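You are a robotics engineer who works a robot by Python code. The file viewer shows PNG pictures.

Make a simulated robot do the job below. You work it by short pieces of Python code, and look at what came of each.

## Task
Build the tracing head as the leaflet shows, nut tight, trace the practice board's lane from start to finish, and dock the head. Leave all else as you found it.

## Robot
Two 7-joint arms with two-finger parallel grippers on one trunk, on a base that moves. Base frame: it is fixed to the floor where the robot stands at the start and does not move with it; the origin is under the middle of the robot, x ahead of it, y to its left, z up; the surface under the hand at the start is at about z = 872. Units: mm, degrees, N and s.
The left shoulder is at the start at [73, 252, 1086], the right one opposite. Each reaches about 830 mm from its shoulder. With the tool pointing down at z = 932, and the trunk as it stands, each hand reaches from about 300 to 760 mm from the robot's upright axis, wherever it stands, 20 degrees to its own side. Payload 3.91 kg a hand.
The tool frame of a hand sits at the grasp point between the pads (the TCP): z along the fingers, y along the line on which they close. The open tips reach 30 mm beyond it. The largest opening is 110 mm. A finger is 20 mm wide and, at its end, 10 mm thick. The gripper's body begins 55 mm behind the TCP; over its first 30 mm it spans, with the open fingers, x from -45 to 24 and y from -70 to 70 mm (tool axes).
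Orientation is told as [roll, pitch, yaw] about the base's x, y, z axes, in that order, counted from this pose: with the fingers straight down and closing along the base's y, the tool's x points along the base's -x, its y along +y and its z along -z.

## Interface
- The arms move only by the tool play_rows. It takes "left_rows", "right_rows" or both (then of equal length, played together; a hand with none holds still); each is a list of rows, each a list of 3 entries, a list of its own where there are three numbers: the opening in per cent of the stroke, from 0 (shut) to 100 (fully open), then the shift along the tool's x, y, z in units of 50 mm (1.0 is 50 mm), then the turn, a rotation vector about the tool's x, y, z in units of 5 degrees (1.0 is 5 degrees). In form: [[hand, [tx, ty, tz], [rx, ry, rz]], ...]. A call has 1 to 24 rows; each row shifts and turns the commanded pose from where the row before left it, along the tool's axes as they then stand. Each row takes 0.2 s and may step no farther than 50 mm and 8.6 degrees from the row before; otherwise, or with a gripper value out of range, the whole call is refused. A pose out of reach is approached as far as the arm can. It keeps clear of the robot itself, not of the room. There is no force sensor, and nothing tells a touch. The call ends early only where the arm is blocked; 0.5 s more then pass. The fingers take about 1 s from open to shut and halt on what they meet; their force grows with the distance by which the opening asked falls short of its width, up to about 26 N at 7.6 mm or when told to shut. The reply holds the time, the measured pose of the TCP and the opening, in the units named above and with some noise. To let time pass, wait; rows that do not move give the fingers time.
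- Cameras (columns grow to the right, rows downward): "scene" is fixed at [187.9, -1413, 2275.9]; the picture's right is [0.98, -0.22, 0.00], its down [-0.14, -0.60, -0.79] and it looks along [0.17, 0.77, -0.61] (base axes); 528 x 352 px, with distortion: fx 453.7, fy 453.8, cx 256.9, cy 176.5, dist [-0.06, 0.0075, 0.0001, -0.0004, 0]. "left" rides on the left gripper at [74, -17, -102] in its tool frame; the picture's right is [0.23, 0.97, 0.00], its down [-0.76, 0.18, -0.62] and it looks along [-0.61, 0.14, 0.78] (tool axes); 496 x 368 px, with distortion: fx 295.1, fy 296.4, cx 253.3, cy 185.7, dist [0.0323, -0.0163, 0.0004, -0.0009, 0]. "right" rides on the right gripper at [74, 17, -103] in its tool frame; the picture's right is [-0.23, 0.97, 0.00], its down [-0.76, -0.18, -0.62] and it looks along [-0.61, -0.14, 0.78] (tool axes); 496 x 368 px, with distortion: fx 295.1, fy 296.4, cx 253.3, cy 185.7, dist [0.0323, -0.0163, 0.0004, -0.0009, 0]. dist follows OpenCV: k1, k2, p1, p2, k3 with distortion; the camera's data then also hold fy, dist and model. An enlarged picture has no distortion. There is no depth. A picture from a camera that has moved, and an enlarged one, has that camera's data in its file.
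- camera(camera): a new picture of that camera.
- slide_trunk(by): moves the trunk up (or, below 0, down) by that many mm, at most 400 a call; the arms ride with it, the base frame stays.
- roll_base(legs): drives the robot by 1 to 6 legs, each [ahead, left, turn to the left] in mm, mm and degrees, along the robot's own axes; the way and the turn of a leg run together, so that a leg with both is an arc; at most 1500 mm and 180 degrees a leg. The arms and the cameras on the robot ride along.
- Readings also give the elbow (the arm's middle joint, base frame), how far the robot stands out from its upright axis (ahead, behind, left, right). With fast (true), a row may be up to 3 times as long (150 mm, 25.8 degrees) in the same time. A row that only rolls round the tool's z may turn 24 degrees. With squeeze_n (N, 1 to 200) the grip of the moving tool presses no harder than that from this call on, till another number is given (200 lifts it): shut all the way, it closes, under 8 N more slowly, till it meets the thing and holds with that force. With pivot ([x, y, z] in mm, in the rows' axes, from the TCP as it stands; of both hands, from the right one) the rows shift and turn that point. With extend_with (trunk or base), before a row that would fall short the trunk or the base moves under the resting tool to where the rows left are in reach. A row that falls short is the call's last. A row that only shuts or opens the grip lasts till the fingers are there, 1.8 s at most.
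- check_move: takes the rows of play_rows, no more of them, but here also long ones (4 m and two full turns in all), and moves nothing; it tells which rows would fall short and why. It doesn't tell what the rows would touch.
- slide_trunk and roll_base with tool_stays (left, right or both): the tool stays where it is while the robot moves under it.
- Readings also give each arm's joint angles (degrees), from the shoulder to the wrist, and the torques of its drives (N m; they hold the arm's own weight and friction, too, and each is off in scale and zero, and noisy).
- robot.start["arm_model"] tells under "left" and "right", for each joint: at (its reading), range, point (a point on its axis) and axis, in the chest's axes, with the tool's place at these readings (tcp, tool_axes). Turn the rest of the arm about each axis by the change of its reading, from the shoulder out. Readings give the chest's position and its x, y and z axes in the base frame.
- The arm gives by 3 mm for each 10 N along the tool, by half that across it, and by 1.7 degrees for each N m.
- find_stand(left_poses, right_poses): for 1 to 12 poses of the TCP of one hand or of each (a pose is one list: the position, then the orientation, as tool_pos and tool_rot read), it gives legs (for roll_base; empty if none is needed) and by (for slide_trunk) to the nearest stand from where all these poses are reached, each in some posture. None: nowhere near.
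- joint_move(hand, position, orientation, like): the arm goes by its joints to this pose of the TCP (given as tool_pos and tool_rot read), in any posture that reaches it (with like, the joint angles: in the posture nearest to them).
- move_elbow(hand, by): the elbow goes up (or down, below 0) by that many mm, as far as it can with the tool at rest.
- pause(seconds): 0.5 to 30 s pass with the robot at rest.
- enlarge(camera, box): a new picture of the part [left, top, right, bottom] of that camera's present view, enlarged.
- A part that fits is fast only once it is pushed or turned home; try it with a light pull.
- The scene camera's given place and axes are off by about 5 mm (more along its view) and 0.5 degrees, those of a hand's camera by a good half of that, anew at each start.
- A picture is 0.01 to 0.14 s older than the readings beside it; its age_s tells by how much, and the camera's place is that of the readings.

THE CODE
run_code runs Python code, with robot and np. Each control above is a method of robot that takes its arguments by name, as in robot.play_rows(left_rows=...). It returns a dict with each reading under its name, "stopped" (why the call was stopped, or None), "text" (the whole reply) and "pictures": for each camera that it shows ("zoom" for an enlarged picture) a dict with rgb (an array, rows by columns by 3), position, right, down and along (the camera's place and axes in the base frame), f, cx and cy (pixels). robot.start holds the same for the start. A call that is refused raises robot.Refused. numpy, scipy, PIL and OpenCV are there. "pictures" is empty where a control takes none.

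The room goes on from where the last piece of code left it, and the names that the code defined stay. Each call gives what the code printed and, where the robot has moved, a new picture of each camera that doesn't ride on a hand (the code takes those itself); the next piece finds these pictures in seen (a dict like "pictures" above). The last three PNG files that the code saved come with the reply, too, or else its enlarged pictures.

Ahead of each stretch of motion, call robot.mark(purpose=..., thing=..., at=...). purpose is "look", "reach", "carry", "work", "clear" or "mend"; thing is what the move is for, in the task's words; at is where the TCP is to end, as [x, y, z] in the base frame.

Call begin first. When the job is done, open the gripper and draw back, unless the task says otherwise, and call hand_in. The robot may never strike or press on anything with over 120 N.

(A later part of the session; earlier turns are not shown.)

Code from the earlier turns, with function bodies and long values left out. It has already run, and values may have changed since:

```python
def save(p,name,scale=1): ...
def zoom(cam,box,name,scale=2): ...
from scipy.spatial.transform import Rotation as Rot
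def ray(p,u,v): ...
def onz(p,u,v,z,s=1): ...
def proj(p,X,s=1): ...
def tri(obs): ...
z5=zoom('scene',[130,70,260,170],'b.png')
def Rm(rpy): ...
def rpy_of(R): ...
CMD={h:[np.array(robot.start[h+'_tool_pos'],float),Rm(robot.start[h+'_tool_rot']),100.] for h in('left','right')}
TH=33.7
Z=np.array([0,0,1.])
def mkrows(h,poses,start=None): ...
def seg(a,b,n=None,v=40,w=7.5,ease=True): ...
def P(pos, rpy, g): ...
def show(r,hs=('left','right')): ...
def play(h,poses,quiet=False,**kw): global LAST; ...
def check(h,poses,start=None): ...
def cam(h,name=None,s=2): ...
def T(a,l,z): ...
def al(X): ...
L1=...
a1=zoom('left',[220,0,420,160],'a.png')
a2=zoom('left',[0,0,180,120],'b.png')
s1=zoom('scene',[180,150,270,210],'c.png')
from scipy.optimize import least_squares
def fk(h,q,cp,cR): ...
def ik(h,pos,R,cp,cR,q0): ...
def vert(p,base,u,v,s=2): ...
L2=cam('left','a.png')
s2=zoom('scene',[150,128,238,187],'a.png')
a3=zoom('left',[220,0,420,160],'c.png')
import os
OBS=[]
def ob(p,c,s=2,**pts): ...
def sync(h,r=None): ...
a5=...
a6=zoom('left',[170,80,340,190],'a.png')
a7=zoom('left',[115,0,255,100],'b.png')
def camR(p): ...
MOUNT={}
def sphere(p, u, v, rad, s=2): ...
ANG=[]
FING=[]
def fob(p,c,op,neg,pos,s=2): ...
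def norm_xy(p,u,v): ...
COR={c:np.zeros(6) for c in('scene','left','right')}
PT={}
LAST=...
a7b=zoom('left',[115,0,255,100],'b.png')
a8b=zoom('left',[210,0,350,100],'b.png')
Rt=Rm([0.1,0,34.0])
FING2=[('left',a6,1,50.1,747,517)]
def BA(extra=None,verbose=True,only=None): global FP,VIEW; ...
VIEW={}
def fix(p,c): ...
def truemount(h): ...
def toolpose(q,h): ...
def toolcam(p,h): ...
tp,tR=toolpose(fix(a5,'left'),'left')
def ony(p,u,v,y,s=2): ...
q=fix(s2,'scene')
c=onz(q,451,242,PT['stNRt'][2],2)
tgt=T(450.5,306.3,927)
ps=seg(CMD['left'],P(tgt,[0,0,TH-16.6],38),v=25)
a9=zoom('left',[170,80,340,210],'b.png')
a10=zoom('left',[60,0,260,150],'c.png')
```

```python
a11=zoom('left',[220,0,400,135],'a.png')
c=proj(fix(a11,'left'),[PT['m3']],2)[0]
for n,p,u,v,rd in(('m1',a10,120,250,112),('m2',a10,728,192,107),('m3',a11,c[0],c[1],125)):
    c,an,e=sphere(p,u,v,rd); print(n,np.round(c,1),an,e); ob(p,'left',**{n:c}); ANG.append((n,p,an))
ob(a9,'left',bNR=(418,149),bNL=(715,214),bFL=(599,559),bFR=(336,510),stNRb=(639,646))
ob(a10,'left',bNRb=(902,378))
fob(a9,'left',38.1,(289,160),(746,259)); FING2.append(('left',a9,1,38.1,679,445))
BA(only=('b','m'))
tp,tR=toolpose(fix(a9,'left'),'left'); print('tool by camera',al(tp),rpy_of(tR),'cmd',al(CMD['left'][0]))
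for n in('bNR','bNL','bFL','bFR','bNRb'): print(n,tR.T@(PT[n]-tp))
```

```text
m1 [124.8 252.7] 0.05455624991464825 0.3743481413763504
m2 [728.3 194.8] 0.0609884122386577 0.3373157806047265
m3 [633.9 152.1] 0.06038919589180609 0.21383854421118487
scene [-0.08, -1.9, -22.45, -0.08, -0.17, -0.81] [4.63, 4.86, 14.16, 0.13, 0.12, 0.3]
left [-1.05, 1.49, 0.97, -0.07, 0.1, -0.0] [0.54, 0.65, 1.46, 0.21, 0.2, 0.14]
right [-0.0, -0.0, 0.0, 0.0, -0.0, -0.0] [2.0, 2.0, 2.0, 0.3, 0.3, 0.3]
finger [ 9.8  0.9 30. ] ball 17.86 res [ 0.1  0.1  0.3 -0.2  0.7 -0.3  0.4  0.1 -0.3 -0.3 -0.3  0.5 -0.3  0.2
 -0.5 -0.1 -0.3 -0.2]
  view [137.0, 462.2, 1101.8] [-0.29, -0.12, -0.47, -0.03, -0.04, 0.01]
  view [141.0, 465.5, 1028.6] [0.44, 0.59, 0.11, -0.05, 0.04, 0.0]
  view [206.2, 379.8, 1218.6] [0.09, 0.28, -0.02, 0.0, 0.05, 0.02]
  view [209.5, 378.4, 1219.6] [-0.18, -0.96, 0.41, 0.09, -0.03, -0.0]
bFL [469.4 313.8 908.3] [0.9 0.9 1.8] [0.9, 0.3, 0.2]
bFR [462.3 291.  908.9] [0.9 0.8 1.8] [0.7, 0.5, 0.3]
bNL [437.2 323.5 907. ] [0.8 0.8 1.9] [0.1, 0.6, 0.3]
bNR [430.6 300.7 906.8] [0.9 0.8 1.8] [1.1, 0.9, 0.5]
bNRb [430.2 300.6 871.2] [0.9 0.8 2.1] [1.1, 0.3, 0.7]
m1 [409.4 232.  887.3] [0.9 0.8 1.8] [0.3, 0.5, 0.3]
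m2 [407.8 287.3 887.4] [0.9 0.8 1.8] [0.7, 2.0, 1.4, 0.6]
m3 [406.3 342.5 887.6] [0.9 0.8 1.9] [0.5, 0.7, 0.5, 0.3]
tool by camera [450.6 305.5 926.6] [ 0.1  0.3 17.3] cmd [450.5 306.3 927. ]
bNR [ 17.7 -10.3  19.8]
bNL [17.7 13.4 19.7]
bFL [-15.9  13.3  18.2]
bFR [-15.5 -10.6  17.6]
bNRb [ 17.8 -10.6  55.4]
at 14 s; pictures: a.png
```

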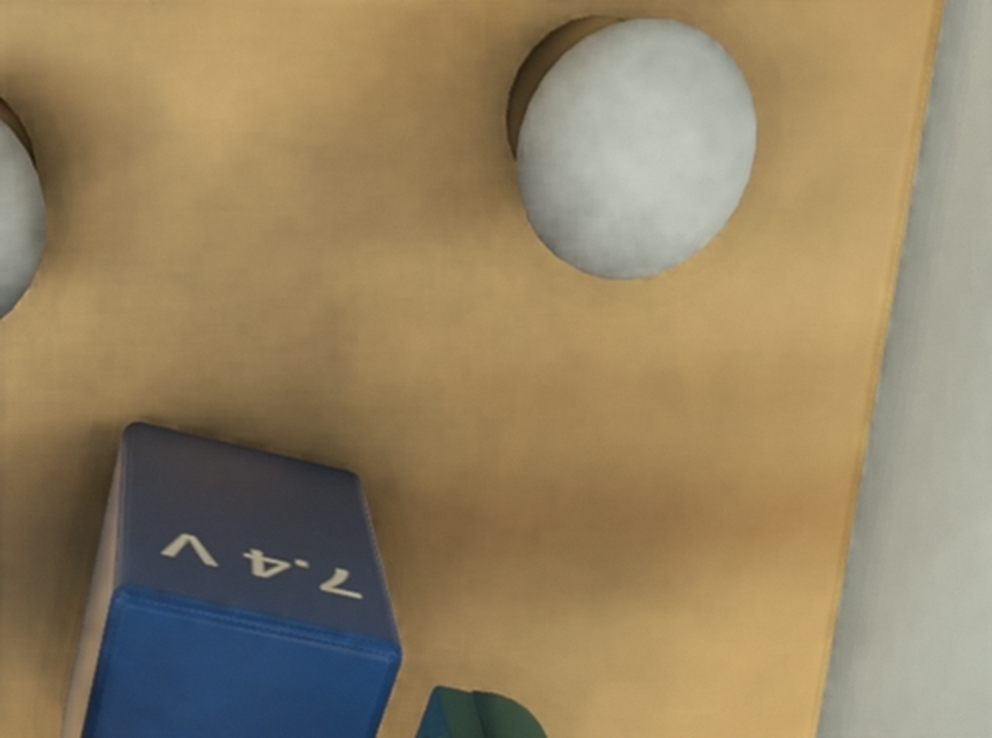

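```python
def curve(pts,n=None,v=40,w=7.5):
    # smooth path through corner poses (quadratic/cubic Bezier by de Casteljau), eased in time
    Pp=np.array([p[0] for p in pts]); R0_=pts[0][1]
    RV=np.array([Rot.from_matrix(R0_.T@p[1]).as_rotvec() for p in pts]); G=np.array([[p[2]] for p in pts])
    M=np.hstack([Pp,RV,G]); ts=np.linspace(0,1,400)
    def bez(t):
        m=M.copy()
        while len(m)>1: m=m[:-1]*(1-t)+m[1:]*t
        return m[0]
    C=np.array([bez(t) for t in ts]); d=np.diff(C,axis=0)
    cost=np.r_[0,np.cumsum(np.maximum(np.linalg.norm(d[:,:3],axis=1)/v,np.degrees(np.linalg.norm(d[:,3:6],axis=1))/w))]
    n=n or max(2,int(np.ceil(cost[-1]*1.25))); out=[]
    for i in range(1,n+1):
        s=i/n; s=0.5*s+0.5*(3*s*s-2*s**3); m=bez(np.interp(s*cost[-1],cost,ts))
        out.append([m[:3],R0_@Rot.from_rotvec(m[3:6]).as_matrix(),float(m[6])])
    return out
def rel(h,d=(0,0,0),g=None,yaw=0,base=None):
    p,R,gg=base or CMD[h]; return [p+np.array(d,float),Rot.from_euler('z',yaw,degrees=True).as_matrix()@R,gg if g is None else g/1.1]
robot.mark(purpose='reach',thing='blue block',at=list(CMD['left'][0]))
c=rel('left',CMD['left'][1]@np.array([0.5,1.2,0]),g=30)
play('left',[c,rel('left',g=0,base=c)])
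a12=zoom('left',[170,60,340,190],'b.png')
if 19<LAST['left_opening']<26:
    tgt=T(462,80,1045)
    robot.mark(purpose='carry',thing='blue block',at=list(tgt))
    ps=curve([CMD['left'],rel('left',(0,0,110)),P(T(455,290,1050),[0,0,TH-8],0),P(tgt,[0,0,TH+1.3],0)])
    play('left',ps)
    L5=cam('left','a.png')
    a13=zoom('left',[170,60,340,190],'c.png')
```

```text
t 14.8 stopped None
left [204.4, 505.9, 928.0] [-0.1, -0.2, 17.3] open 22.8 | cmd [204.  505.8 927. ] [ 0.   0.  17.1] 
   q [81.7, 56.6, -74.5, 106.7, 75.3, -88.1, 31.6] tau [13.22, 3.75, 7.79, 1.94, -0.04, 0.03, 0.0] elbow [-103.3, 552.7, 1132.4]
t 17.3 stopped None
left [342.8, 324.9, 1045.2] [0.1, 0.2, 34.9] open 0.1 | cmd [ 340.   322.9 1045. ] [ 0.  0. 35.] 
   q [99.5, 23.5, -77.1, 98.5, 84.6, -101.0, 74.5] tau [16.72, -0.53, 8.09, 0.75, -0.06, 0.09, -0.07] elbow [87.2, 493.3, 1180.8]
at 17 s; pictures: scene, b.png, a.png, c.png
```

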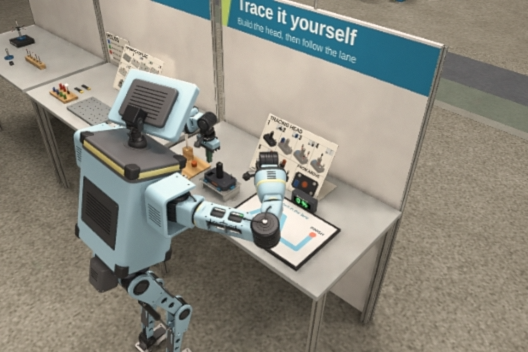

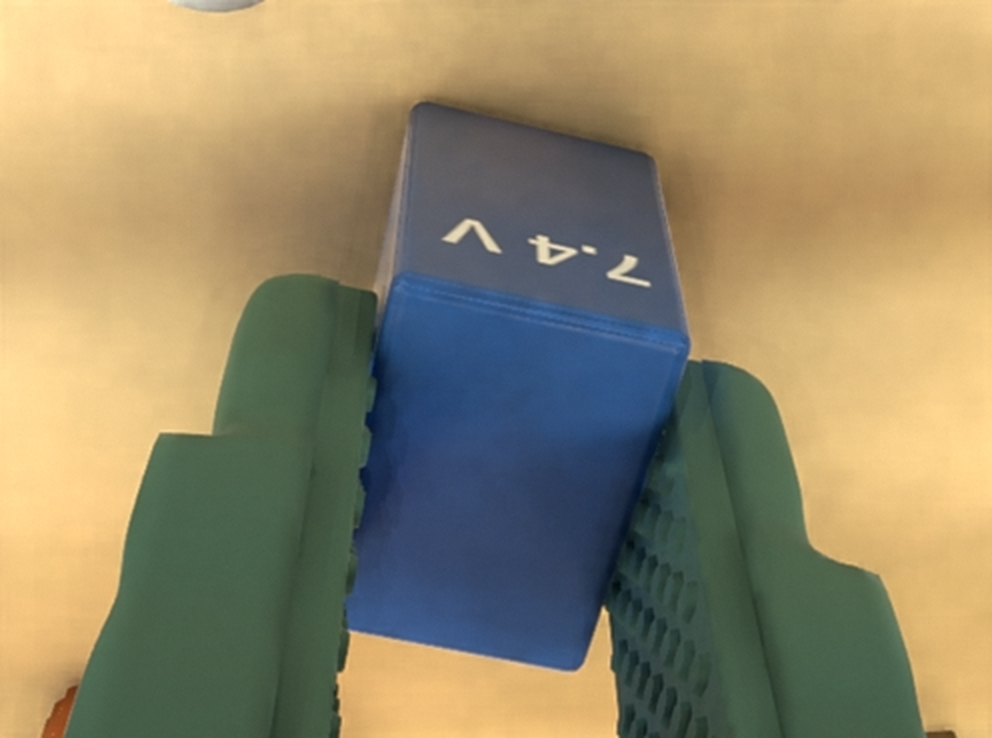

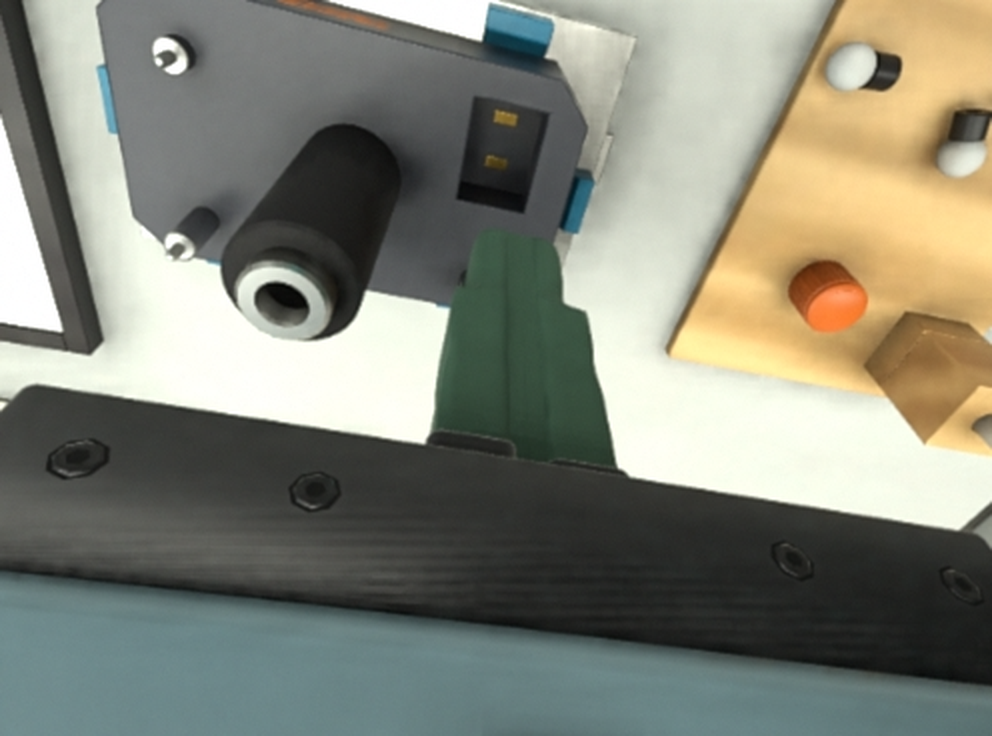

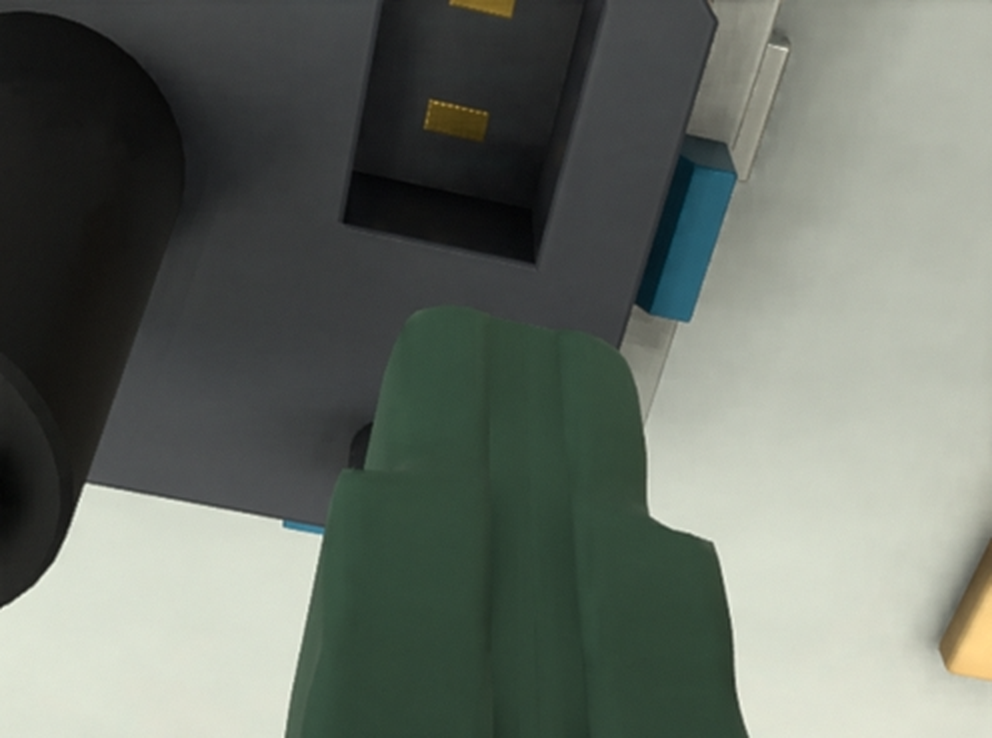

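```python
a14=zoom('left',[376,0,496,110],'a.png')
s5=zoom('scene',[150,140,238,199],'b.png')
s6=zoom('scene',[60,100,300,352],'c.png')
print(LAST['text'])
```

```text
time: 17.3
left_tool_pos: [342.8, 324.9, 1045.2]
left_tool_rot: [0.1, 0.2, 34.9]
left_opening: 0.1
left_joint angles: [99.5, 23.5, -77.1, 98.5, 84.6, -101.0, 74.5]
left_joint torques: [16.72, -0.53, 8.09, 0.75, -0.06, 0.09, -0.07]
left_elbow: [87.2, 493.3, 1180.8]
right_tool_pos: [524.1, -85.9, 1095.2]
right_tool_rot: [-0.2, -0.2, 0.7]
right_opening: 110.0
right_joint angles: [102.6, 73.4, -72.1, 119.9, -84.5, 102.5, -99.6]
right_joint torques: [10.49, -0.6, 6.11, 1.8, 0.24, -0.25, -0.39]
right_elbow: [447.7, -375.4, 1215.2]
left joints allow a turn about the tool's z of: [240.0, -100.0]
trunk travel left (down, up): [-471.0, 43.0]
robot x, y, heading: [-1.0, 1.8, 34.3]
stands out: [511.0, 280.0, 425.0, 634.0]
chest position: [14.4, 10.9, 1221.9]
chest axes: [[0.7913, 0.5361, -0.2941], [-0.5609, 0.8279, 0.0], [0.2435, 0.1649, 0.9558]]
at 17 s; pictures: a.png, b.png, c.png
```

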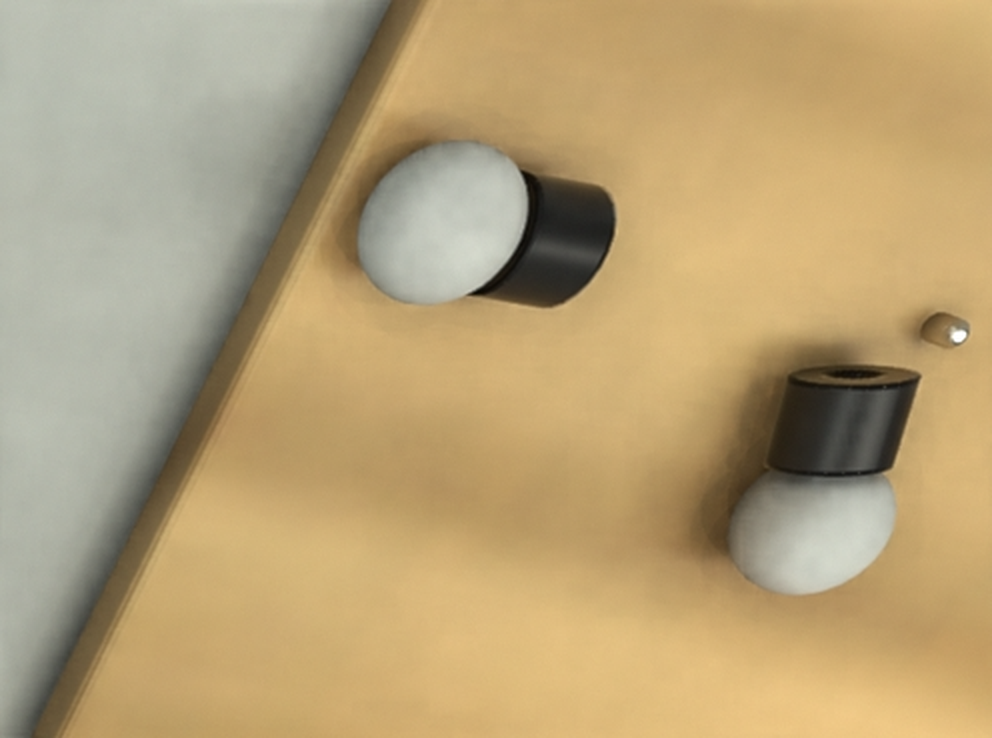

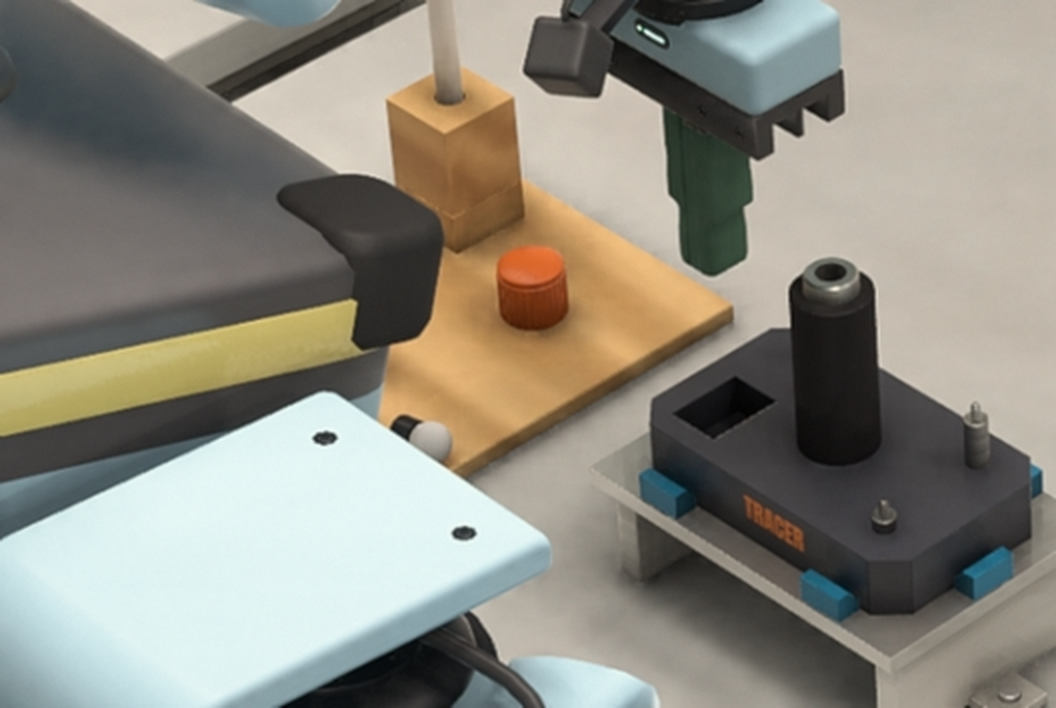

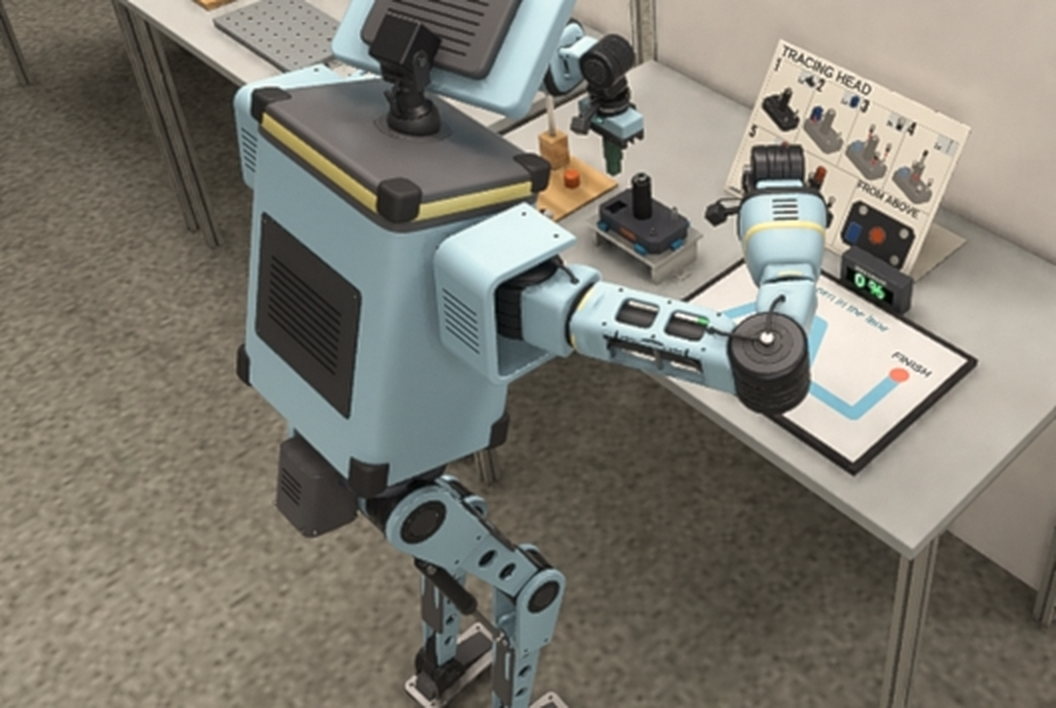

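```python
for p in ps: print(al(p[0]),rpy_of(p[1]),p[2])
s7=zoom('scene',[0,180,260,352],'a.png')
s8=zoom('scene',[150,180,290,280],'b.png')
q=fix(L5,'left')
for n,(u,v,z) in dict(m1ball=(851,66,880),m1base=(895,70,877),m2ball=(962,158,880),m2base=(972,112,877),tl=(0,0,870),tr=(991,0,870),r=(991,300,870)).items(): print(n,al(onz(q,u,v,z,2)))
print('pin',al(onz(fix(a14,'left'),935,328,870,2)))
```

```text
[450.4 307.3 946.8] [ 0.   0.  17.2] 0.0
[450.7 305.4 973.9] [ 0.   0.  17.8] 0.0
[ 451.7  296.5 1005.3] [ 0.   0.  19.5] 0.0
[ 453.7  270.7 1030.1] [ 0.   0.  22.8] 0.0
[ 455.8  234.2 1040.8] [ 0.   0.  26.1] 0.0
[ 457.6  196.1 1044.7] [ 0.   0.  28.8] 0.0
[ 459.1  159.7 1045.8] [ 0.  0. 31.] 0.0
[ 460.4  126.9 1045.8] [ 0.   0.  32.8] 0.0
[ 461.3   99.8 1045.4] [ 0.   0.  34.1] 0.0
[ 462.   80. 1045.] [ 0.  0. 35.] 0.0
m1ball [411.4 213.1 880. ]
m1base [408.5 233.4 877. ]
m2ball [431.9 283.5 880. ]
m2base [414.6 276.2 877. ]
tl [ 475.1 -121.2  870. ]
tr [377.5 258.7 870. ]
r [494.4 361.4 870. ]
pin [407.3 288.6 870. ]
at 17 s; pictures: a.png, b.png
```

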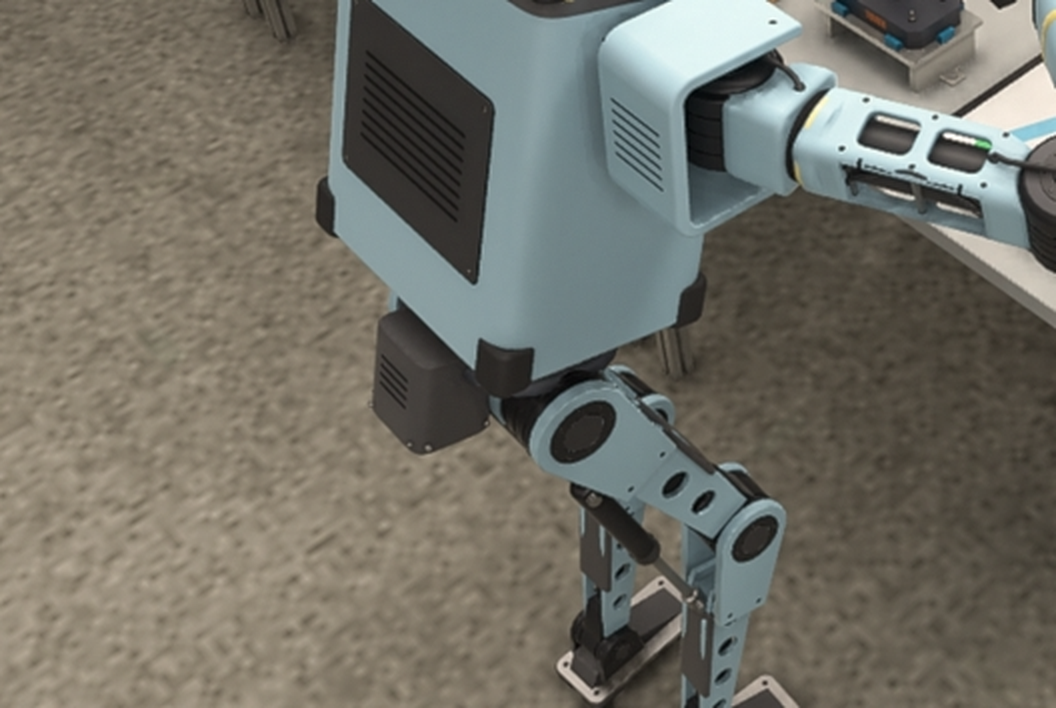

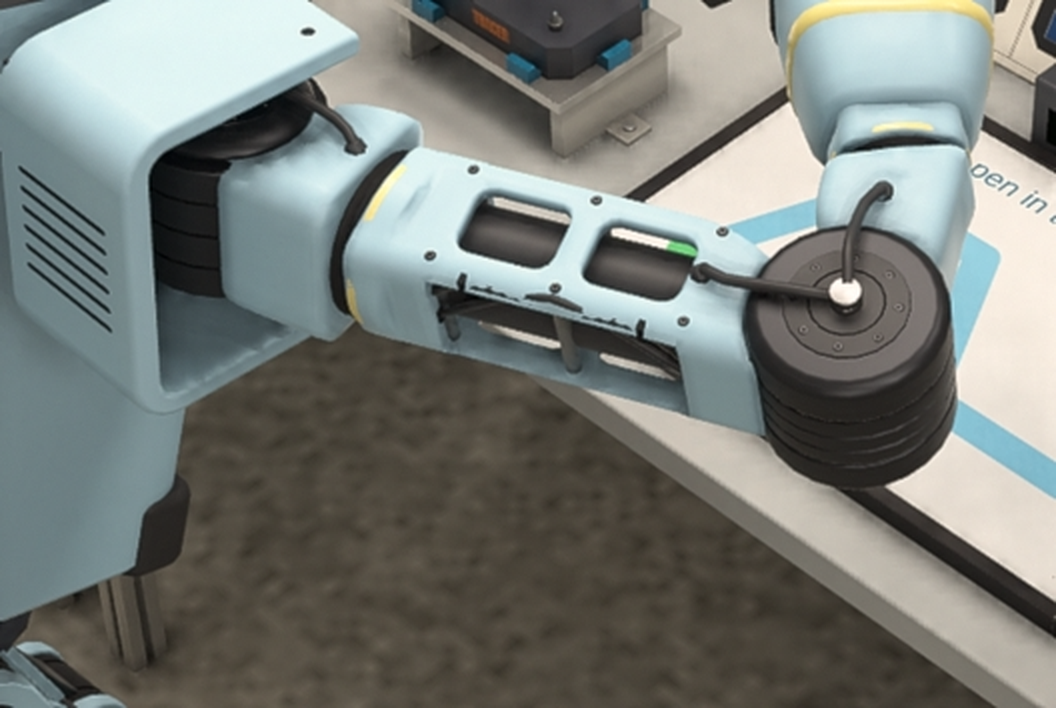

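```python
h1=zoom('left',[40,0,200,140],'a.png')
h2=zoom('left',[190,0,330,125],'b.png')
h3=zoom('left',[70,90,200,185],'c.png')
```

```text
at 17 s; pictures: a.png, b.png, c.png
```

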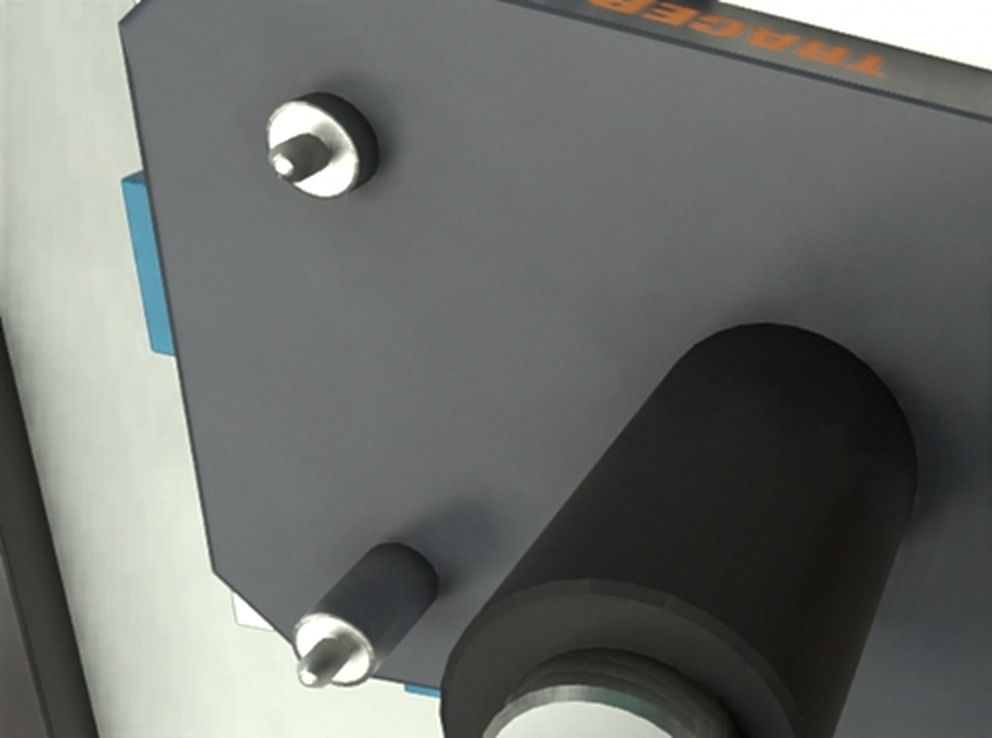

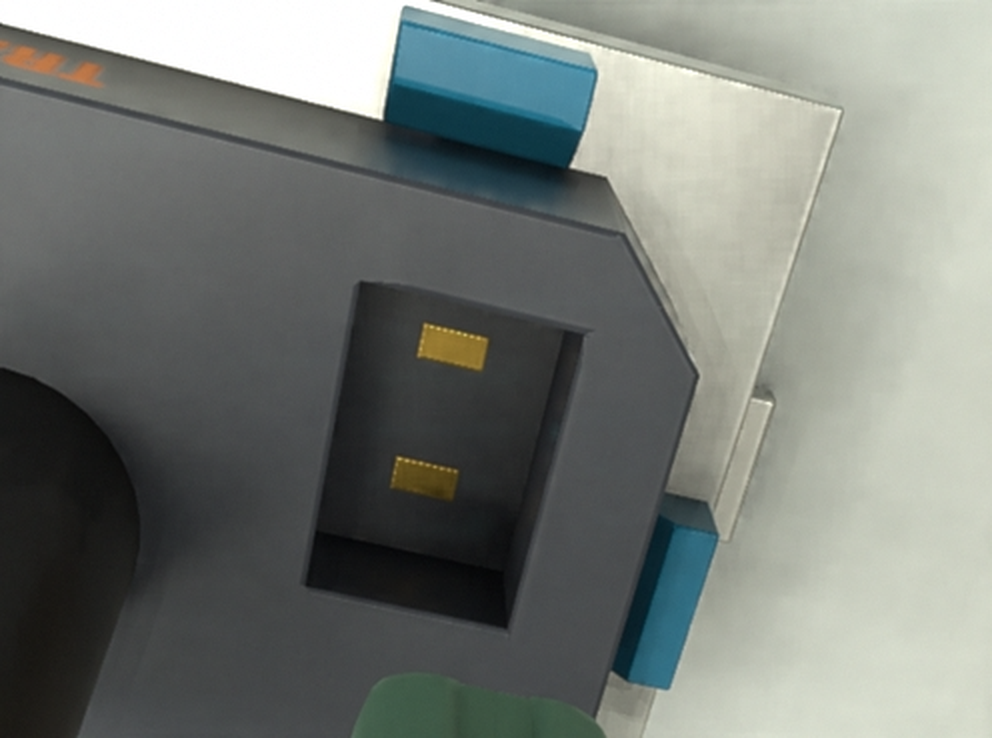

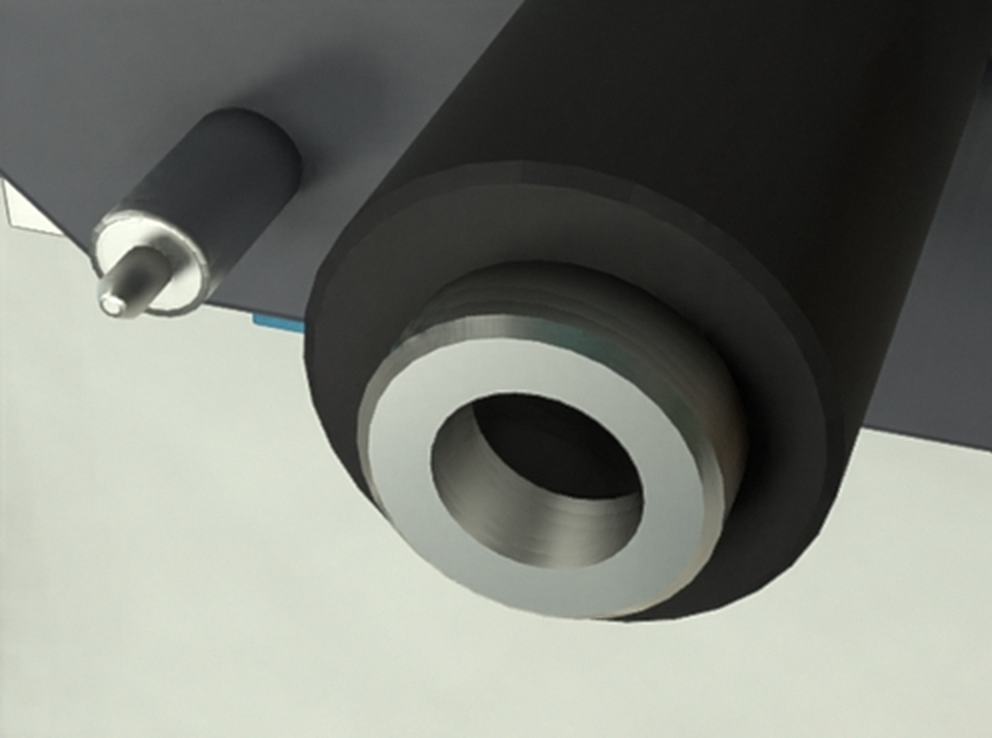

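```python
tgt=T(375,275,1045)
ps=seg(CMD['left'],P(tgt,[0,0,TH],55))
r=check('left',ps)
if 'every row' in r['text']:
    robot.mark(purpose='mend',thing='blue block',at=list(tgt))
    play('left',ps)
    L6=cam('left','a.png')
```

```text
every row is in reach
t 19.1 stopped None
left [159.5, 438.3, 1044.1] [0.2, -0.2, 33.7] open 54.7 | cmd [ 159.4  436.9 1045. ] [ 0.   0.  33.7] 
   q [93.9, 61.6, -71.4, 126.6, 89.1, -99.5, 63.6] tau [12.13, 1.72, 7.61, 0.27, 0.09, -0.12, 0.0] elbow [-117.0, 562.1, 1186.3]
at 19 s; pictures: scene, a.png
```

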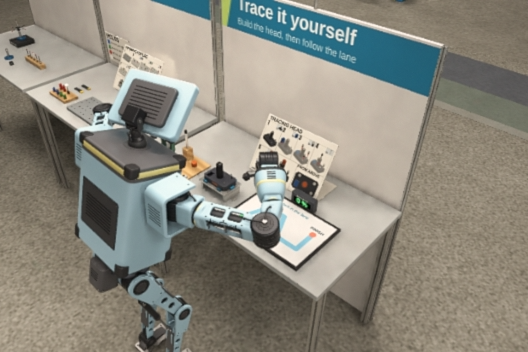

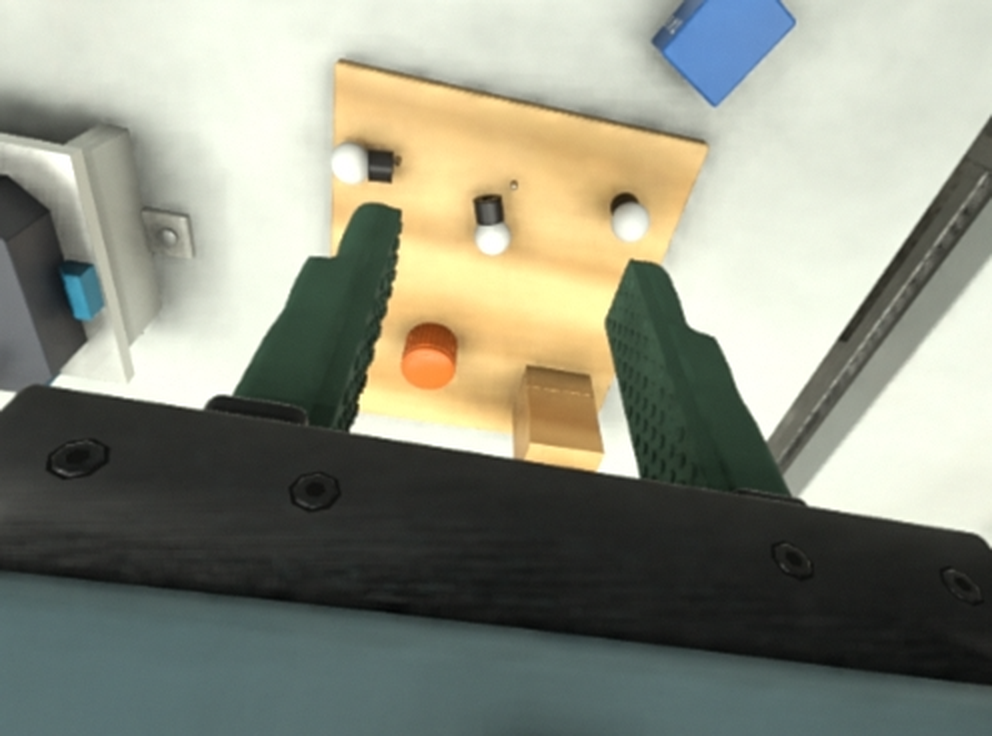

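```python
g1=zoom('left',[305,0,415,80],'a.png')
g2=zoom('left',[155,45,275,135],'b.png')
g3=zoom('left',[230,40,370,140],'c.png')
q=fix(L6,'left')
for n,(u,v,z) in dict(b1=(653,43,886),b2=(714,105,886),b3=(795,24,886),rNR=(336,62,870),rNL=(708,144,870)).items(): print(n,al(onz(q,u,v,z,2)))
```

```text
b1 [336.9 324.9 886. ]
b2 [352.3 358.3 886. ]
b3 [318.7 375.5 886. ]
rNR [376.1 201.8 870. ]
rNL [371.2 369.2 870. ]
at 19 s; pictures: a.png, b.png, c.png
```

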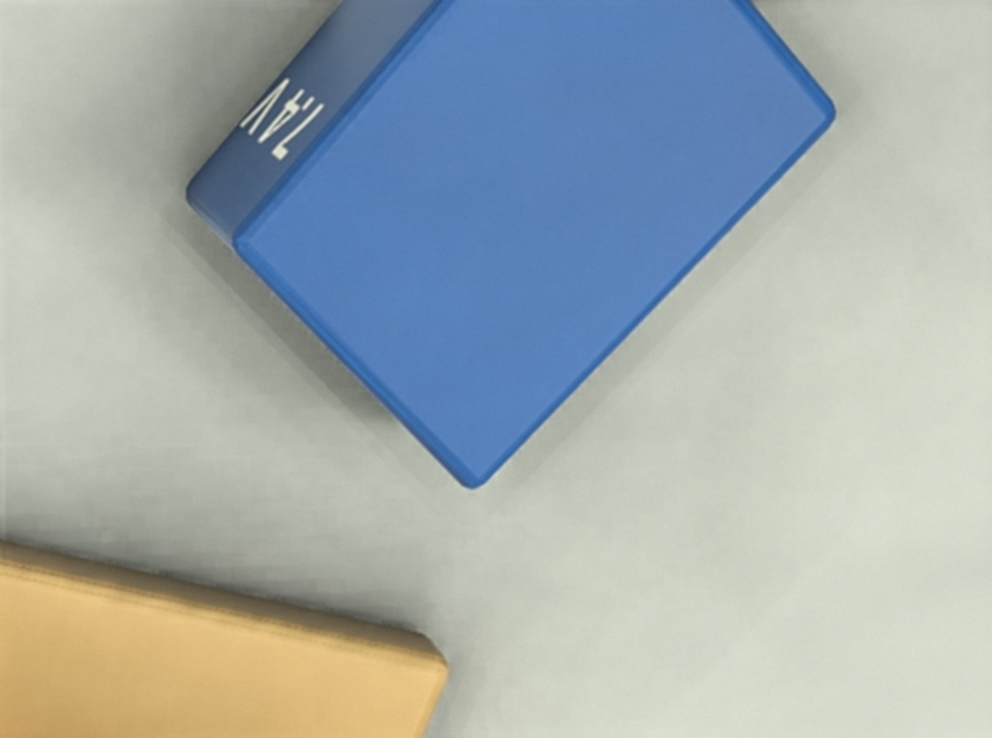

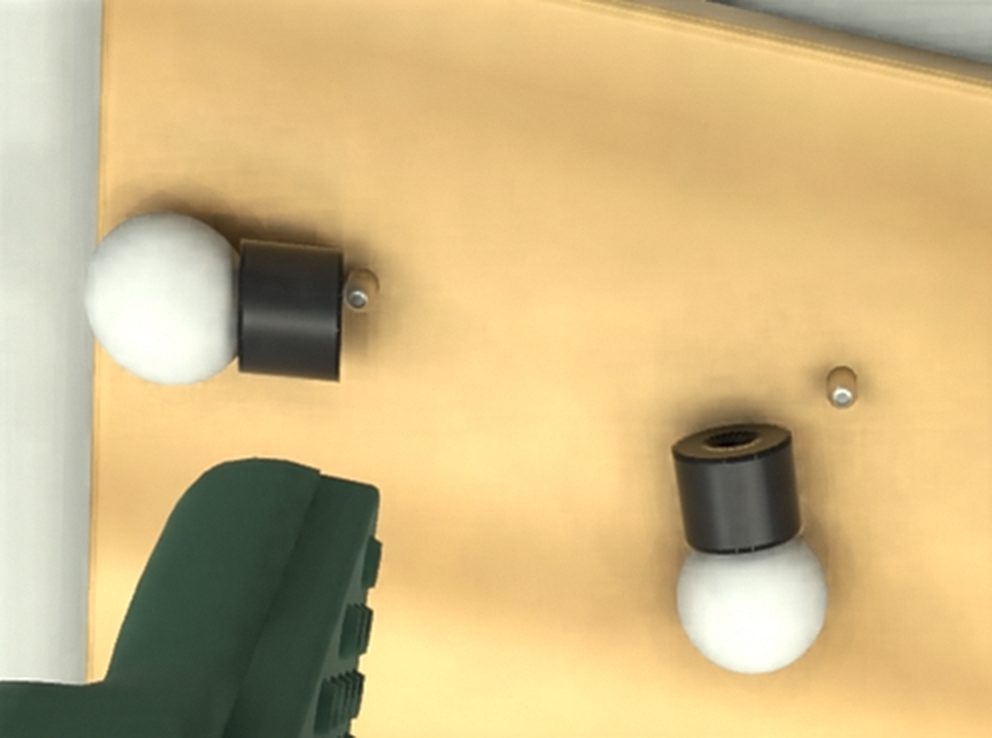

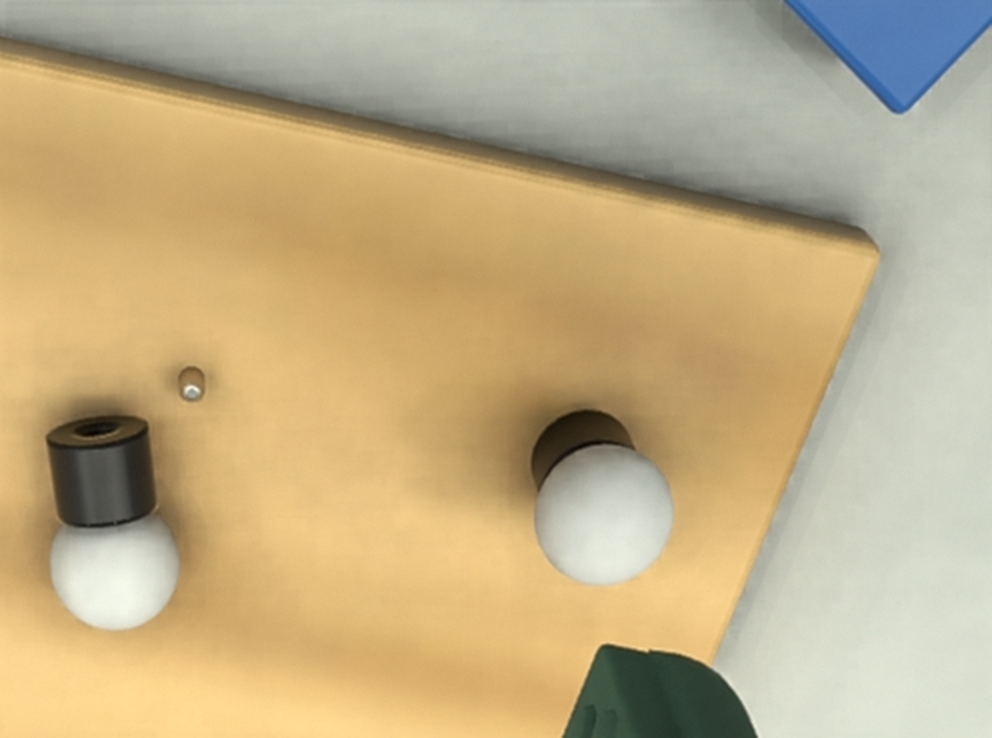

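```python
ob(h1,'left',pinN=(283,164),pinF=(308,675),cNR2=(119,22),cFR1=(214,572))
ob(h2,'left',pNR=(357,281),pNL=(595,331),pFL=(510,631),pFR=(303,585),cNL=(697,376),cNL2=(622,234),gN=(453,347),gF=(425,478),dNL=(842,109))
ob(h3,'left',hole=(537,478))
ob(a2,'left',gN=(516,46),gF=(527,160))
ob(s1,'scene',hole=(461,151),pinN=(511,373),pinF=(602,280),cNL2=(283,298),cNR2=(540,433),cFR1=(657,360),dNL=(223,343))
ob(a14,'left',pin2=(957,335)); ob(g2,'left',pin2=(843,396))
ob(L5,'left',rackFR=(668,352),stNRb=(905,312),stNRt=(925,443),stFRb=(865,368),nut=(834,304))
ob(L6,'left',nut=(429,366),stNRb=(526,366),screw=(167,237),cNL2=(8,177))
for n,p,u,v,rd in(('k1',a14,443,222,83),('k2',a14,812,528,75),('k1',g2,170,298,84),('k2',g2,752,600,74),('m3',g3,604,514,69)):
    c,an,e=sphere(p,u,v,rd); print(n,np.round(c,1),an,e)
    ob(p,'left',**{n:c})
    if n=='m3': ANG.append((n,p,an))
BA()
```

```text
k1 [441.1 223.5] 0.02902524613267248 0.17877368734622096
k2 [810.3 524. ] 0.025340900752050397 0.215752198998644
k1 [168.2 299.8] 0.030017230065479086 0.5001541723980886
k2 [751.7 596.8] 0.02974565264006151 0.14956608451168518
m3 [603.2 514.8] 0.030666080775732865 0.33528379424376287
scene [-1.67, -0.59, -15.71, -0.03, -0.17, -0.85] [4.53, 4.46, 10.96, 0.13, 0.12, 0.23]
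left [-1.11, 1.6, 0.93, -0.03, 0.13, -0.01] [0.43, 0.6, 1.44, 0.19, 0.16, 0.13]
right [-0.0, -0.0, 0.0, -0.0, 0.0, 0.0] [2.0, 2.0, 2.0, 0.3, 0.3, 0.3]
finger [ 9.8  0.9 30. ] ball 17.8 res [ 0.1  0.   0.3 -0.2  0.6 -0.3  0.4  0.  -0.3 -0.3 -0.3  0.4 -0.3  0.3
 -0.5 -0.1 -0.3 -0.2]
  view [109.5, 383.3, 1146.8] [0.19, -0.29, -0.76, 0.09, 0.06, -0.17]
  view [137.0, 462.2, 1101.8] [-0.24, -0.0, -0.45, -0.05, -0.07, 0.01]
  view [141.0, 465.5, 1028.6] [0.4, 0.83, -0.06, -0.07, 0.03, 0.01]
  view [206.2, 379.8, 1218.6] [0.16, 0.26, 0.41, 0.0, 0.06, 0.07]
  view [209.5, 378.4, 1219.6] [-0.01, -1.07, 1.24, 0.1, -0.01, 0.04]
  view [291.9, 269.9, 1146.9] [-0.48, 0.11, -0.11, -0.06, -0.04, 0.03]
bFL [469.2 313.8 909.1] [0.8 0.8 1.7] [0.9, 0.4, 0.2]
bFR [462.1 291.1 909.6] [0.8 0.7 1.6] [0.6, 0.5, 0.3]
bNL [437.1 323.4 907.8] [0.8 0.8 1.7] [0.1, 0.6, 0.3]
bNR [430.5 300.7 907.6] [0.8 0.7 1.7] [1.0, 0.8, 0.4]
bNRb [430.1 300.5 872.2] [0.8 0.8 1.9] [1.1, 0.3, 0.7]
cFL [510.8 104.9 943.1] [1.  0.8 1.7] [0.4, 0.2]
cFR1 [516.4 -45.8 941.4] [1.4 1.1 1.8] [0.3, 1.0]
cNL [445.1 103.4 943.8] [0.8 0.8 1.6] [1.1, 1.2, 0.6]
cNL2 [436.8  93.8 925.2] [0.9 0.8 1.9] [0.8, 20.4, 11.4]
cNR2 [449.4 -47.5 942.2] [1.1 1.1 1.7] [0.1, 0.4]
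dNL [420.  116.2 913.4] [0.9 0.8 1.9] [0.2, 0.7]
gF [469.6  78.3 925.9] [0.9 0.8 1.7] [0.2, 0.2]
gN [453.8  77.8 925.4] [0.9 0.8 1.7] [0.4, 0.5]
hole [ 481.    29.  1025.8] [1.1 0.8 1.6] [0.0, 0.0]
k1 [412.2 212.4 880.9] [0.9 0.7 1.7] [0.3, 0.3]
k2 [431.9 281.9 880.4] [0.8 0.8 1.8] [0.1, 0.1]
m1 [409.4 232.1 888.1] [0.8 0.7 1.6] [0.3, 0.6, 0.3]
m2 [407.8 287.3 888.2] [0.8 0.7 1.6] [0.6, 2.1, 1.2, 0.6]
m3 [406.3 342.3 888.5] [0.8 0.8 1.7] [0.6, 0.6, 0.6, 0.3, 0.2]
nut [509.7 263.6 892.9] [0.9 0.9 2. ] [1.7, 0.3, 0.5, 2.8, 1.2]
pFL [479.6  91.3 942.4] [0.9 0.8 1.7] [1.9, 1.3, 1.2]
pFR [479.4  65.9 943.7] [0.9 0.8 1.6] [1.0, 0.3, 0.5]
pNL [443.9  91.3 942. ] [0.9 0.8 1.8] [3.0, 0.4]
pNR [444.6  64.8 944.6] [0.9 0.8 1.8] [0.9, 0.2]
pin2 [407.5 287.1 875.7] [0.8 0.8 1.8] [0.2, 0.2]
pinF [510.  -20.6 971.7] [1.2 1.  1.7] [0.0, 0.0]
pinN [455.5 -24.7 956.6] [1.1 1.  1.7] [0.1, 0.2]
rackFR [575.1 207.5 866.1] [1.1 1.  2. ] [0.3, 0.8, 0.2, 2.6]
screw [476.6 123.8 867.9] [1.1 0.8 2.2] [0.2, 0.5, 1.5]
stFRb [551.7 321.7 869.8] [1.  1.5 2.4] [1.5, 0.3, 0.2, 2.2]
stNLt [512.4 360.7 932.1] [0.8 1.8 2.5] [0.0, 0.6, 0.6]
stNRb [512.1 320.3 870.7] [0.9 0.9 1.8] [0.9, 0.5, 0.6, 0.9, 0.3, 0.7, 0.8]
stNRt [513.6 320.5 933. ] [0.8 0.9 1.6] [1.2, 0.6, 0.5, 0.3, 53.3]
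at 19 s; pictures: none, as the robot has not moved
```

```python
OBS[:]=[o for o in OBS if not((o[0]=='cNL2' and o[1] is L6) or (o[0]=='stNRt' and o[1] is L5) or (o[0]=='nut' and (o[1] is L5 or o[1] is L6)))]
BA(verbose=False)
q=fix(g1,'left')
B=[onz(q,u,v,887.5,2) for u,v in((231,243),(472,494),(840,113))]
print(al(np.array(B)),np.linalg.norm(B[0]-B[1]),np.linalg.norm(B[2]-B[1]))
print(al(vert(q,B[0],183,194)))
U=B[1]-B[2]; U/=np.linalg.norm(U); W=B[1]-B[0]; W/=np.linalg.norm(W); print(np.degrees(np.arctan2(U[1],U[0]))-TH,np.degrees(np.arctan2(W[1],W[0]))-TH-90)
def tilt(head,phi):
    # fingers come from the side 'head' (heading in deg, base frame), leaning phi from upright; camera on the upper side
    u=np.array([np.cos(np.radians(head)),np.sin(np.radians(head)),0]); s,c=np.sin(np.radians(phi)),np.cos(np.radians(phi))
    z=-s*u-c*Z; x=-c*u+s*Z; return np.stack([x,np.cross(z,x),z],1)
hb=TH-26.5; Ub=np.array([np.cos(np.radians(hb)),np.sin(np.radians(hb)),0])
topc=(B[0]+B[1])/2; topc[2]=863.5
Rb=tilt(hb,45); tip=topc-17*Ub+10.5*Z; gp=tip-30*Rb[:,2]; print('grip',al(gp),rpy_of(Rb))
pre=gp-45*Rb[:,2]+10*Z
ps=curve([CMD['left'],P(T(400,300,1030),tilt(TH-13,25),55),P(pre,Rb,55)])+seg(P(pre,Rb,55),P(gp,Rb,50))
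print(len(ps)); check('left',ps)
Rp=tilt(TH+1.3-90,-45); print(rpy_of(Rp),Rp)
cp=np.array(LAST['chest position']); cR=np.array(LAST['chest axes']).T
q0=np.array(LAST['left_joint angles'])
for n,pos,R in(('grip',gp,Rb),('place',T(462,95,975),Rp),('place2',T(440,77,975),tilt(TH,-45))):
    qq,e,mg=ik('left',pos,R,cp,cR,q0); print(n,qq.round(),round(e,1),round(mg),[al(x).round().tolist() for x in np.array(fk('left',qq,cp,cR)[2])[[3,5]]])
```

```text
scene [-1.6, -1.46, -13.26, -0.04, -0.18, -0.84] [4.48, 4.53, 10.75, 0.13, 0.12, 0.23]
left [-1.17, 1.73, 1.0, 0.02, 0.15, 0.02] [0.44, 0.6, 1.45, 0.18, 0.16, 0.13]
right [0.0, -0.0, 0.0, -0.0, 0.0, -0.0] [2.0, 2.0, 2.0, 0.3, 0.3, 0.3]
finger [ 9.8  0.9 30. ] ball 17.79 res [ 0.1  0.1  0.3 -0.3  0.6 -0.4  0.4  0.1 -0.3 -0.3 -0.3  0.5 -0.3  0.2
 -0.5 -0.1 -0.2 -0.2]
[[337.8 329.3 887.5]
 [352.  358.8 887.5]
 [316.7 375.7 887.5]] 32.78165625657089 39.10033279323491
[337.7 329.3 865.9]
-25.48577527233445 -25.69741751283229
grip [348.7 342.2 895.2] [ 0.  45.   7.2]
11
every row is in reach
[ -0. -45. -55.] [[-0.4  0.8  0.4]
 [ 0.6  0.6 -0.6]
 [-0.7  0.  -0.7]]
grip [ 106.   44. -122.   96.  104.  -99.   22.] 0.0 16 [[289.0, 470.0, 1196.0], [469.0, 282.0, 1030.0]]
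place [ 72.  43. -62. 105.  93. -62. -40.] 0.0 39 [[257.0, 460.0, 1077.0], [459.0, 229.0, 1109.0]]
place2 [ 103.   26. -108.  127.   32.  -90.  109.] 0.0 17 [[346.0, 373.0, 1188.0], [306.0, 77.0, 1109.0]]
at 19 s; pictures: scene
```

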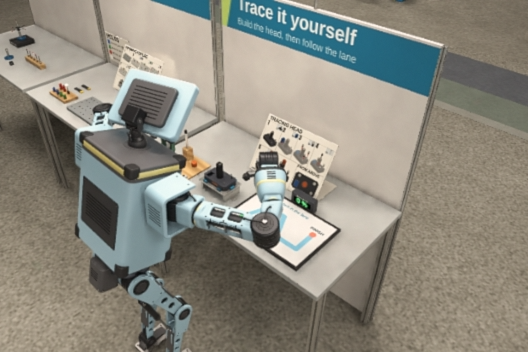

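```python
hb=TH-25.6; Ub=np.array([np.cos(np.radians(hb)),np.sin(np.radians(hb)),0])
Rb=tilt(hb,45); tip=topc-17*Ub+10.5*Z; gp=tip-30*Rb[:,2]
pre=gp-8*Rb[:,2]+38*Z
ps=curve([CMD['left'],P(T(355,315,1010),tilt(TH-13,28),55),P(pre,Rb,55)],v=30,w=6)
r=check('left',ps)
if 'every row' in r['text']:
    robot.mark(purpose='mend',thing='blue block',at=list(gp))
    play('left',ps)
    L7=cam('left','a.png')
    g4=zoom('left',[170,70,340,200],'b.png')
    s9=zoom('scene',[150,120,238,179],'c.png')
```

```text
every row is in reach
t 21.8 stopped None
left [104.2, 479.2, 939.6] [-0.2, 44.8, 8.0] open 54.7 | cmd [105.8 479.  938.9] [-0.  45.   8.1] 
   q [105.4, 48.3, -112.2, 98.6, 103.8, -108.0, 24.7] tau [13.88, -0.55, 6.64, 0.19, 0.21, -0.64, -0.05] elbow [-39.0, 553.5, 1198.6]
at 22 s; pictures: scene, a.png, b.png, c.png
```

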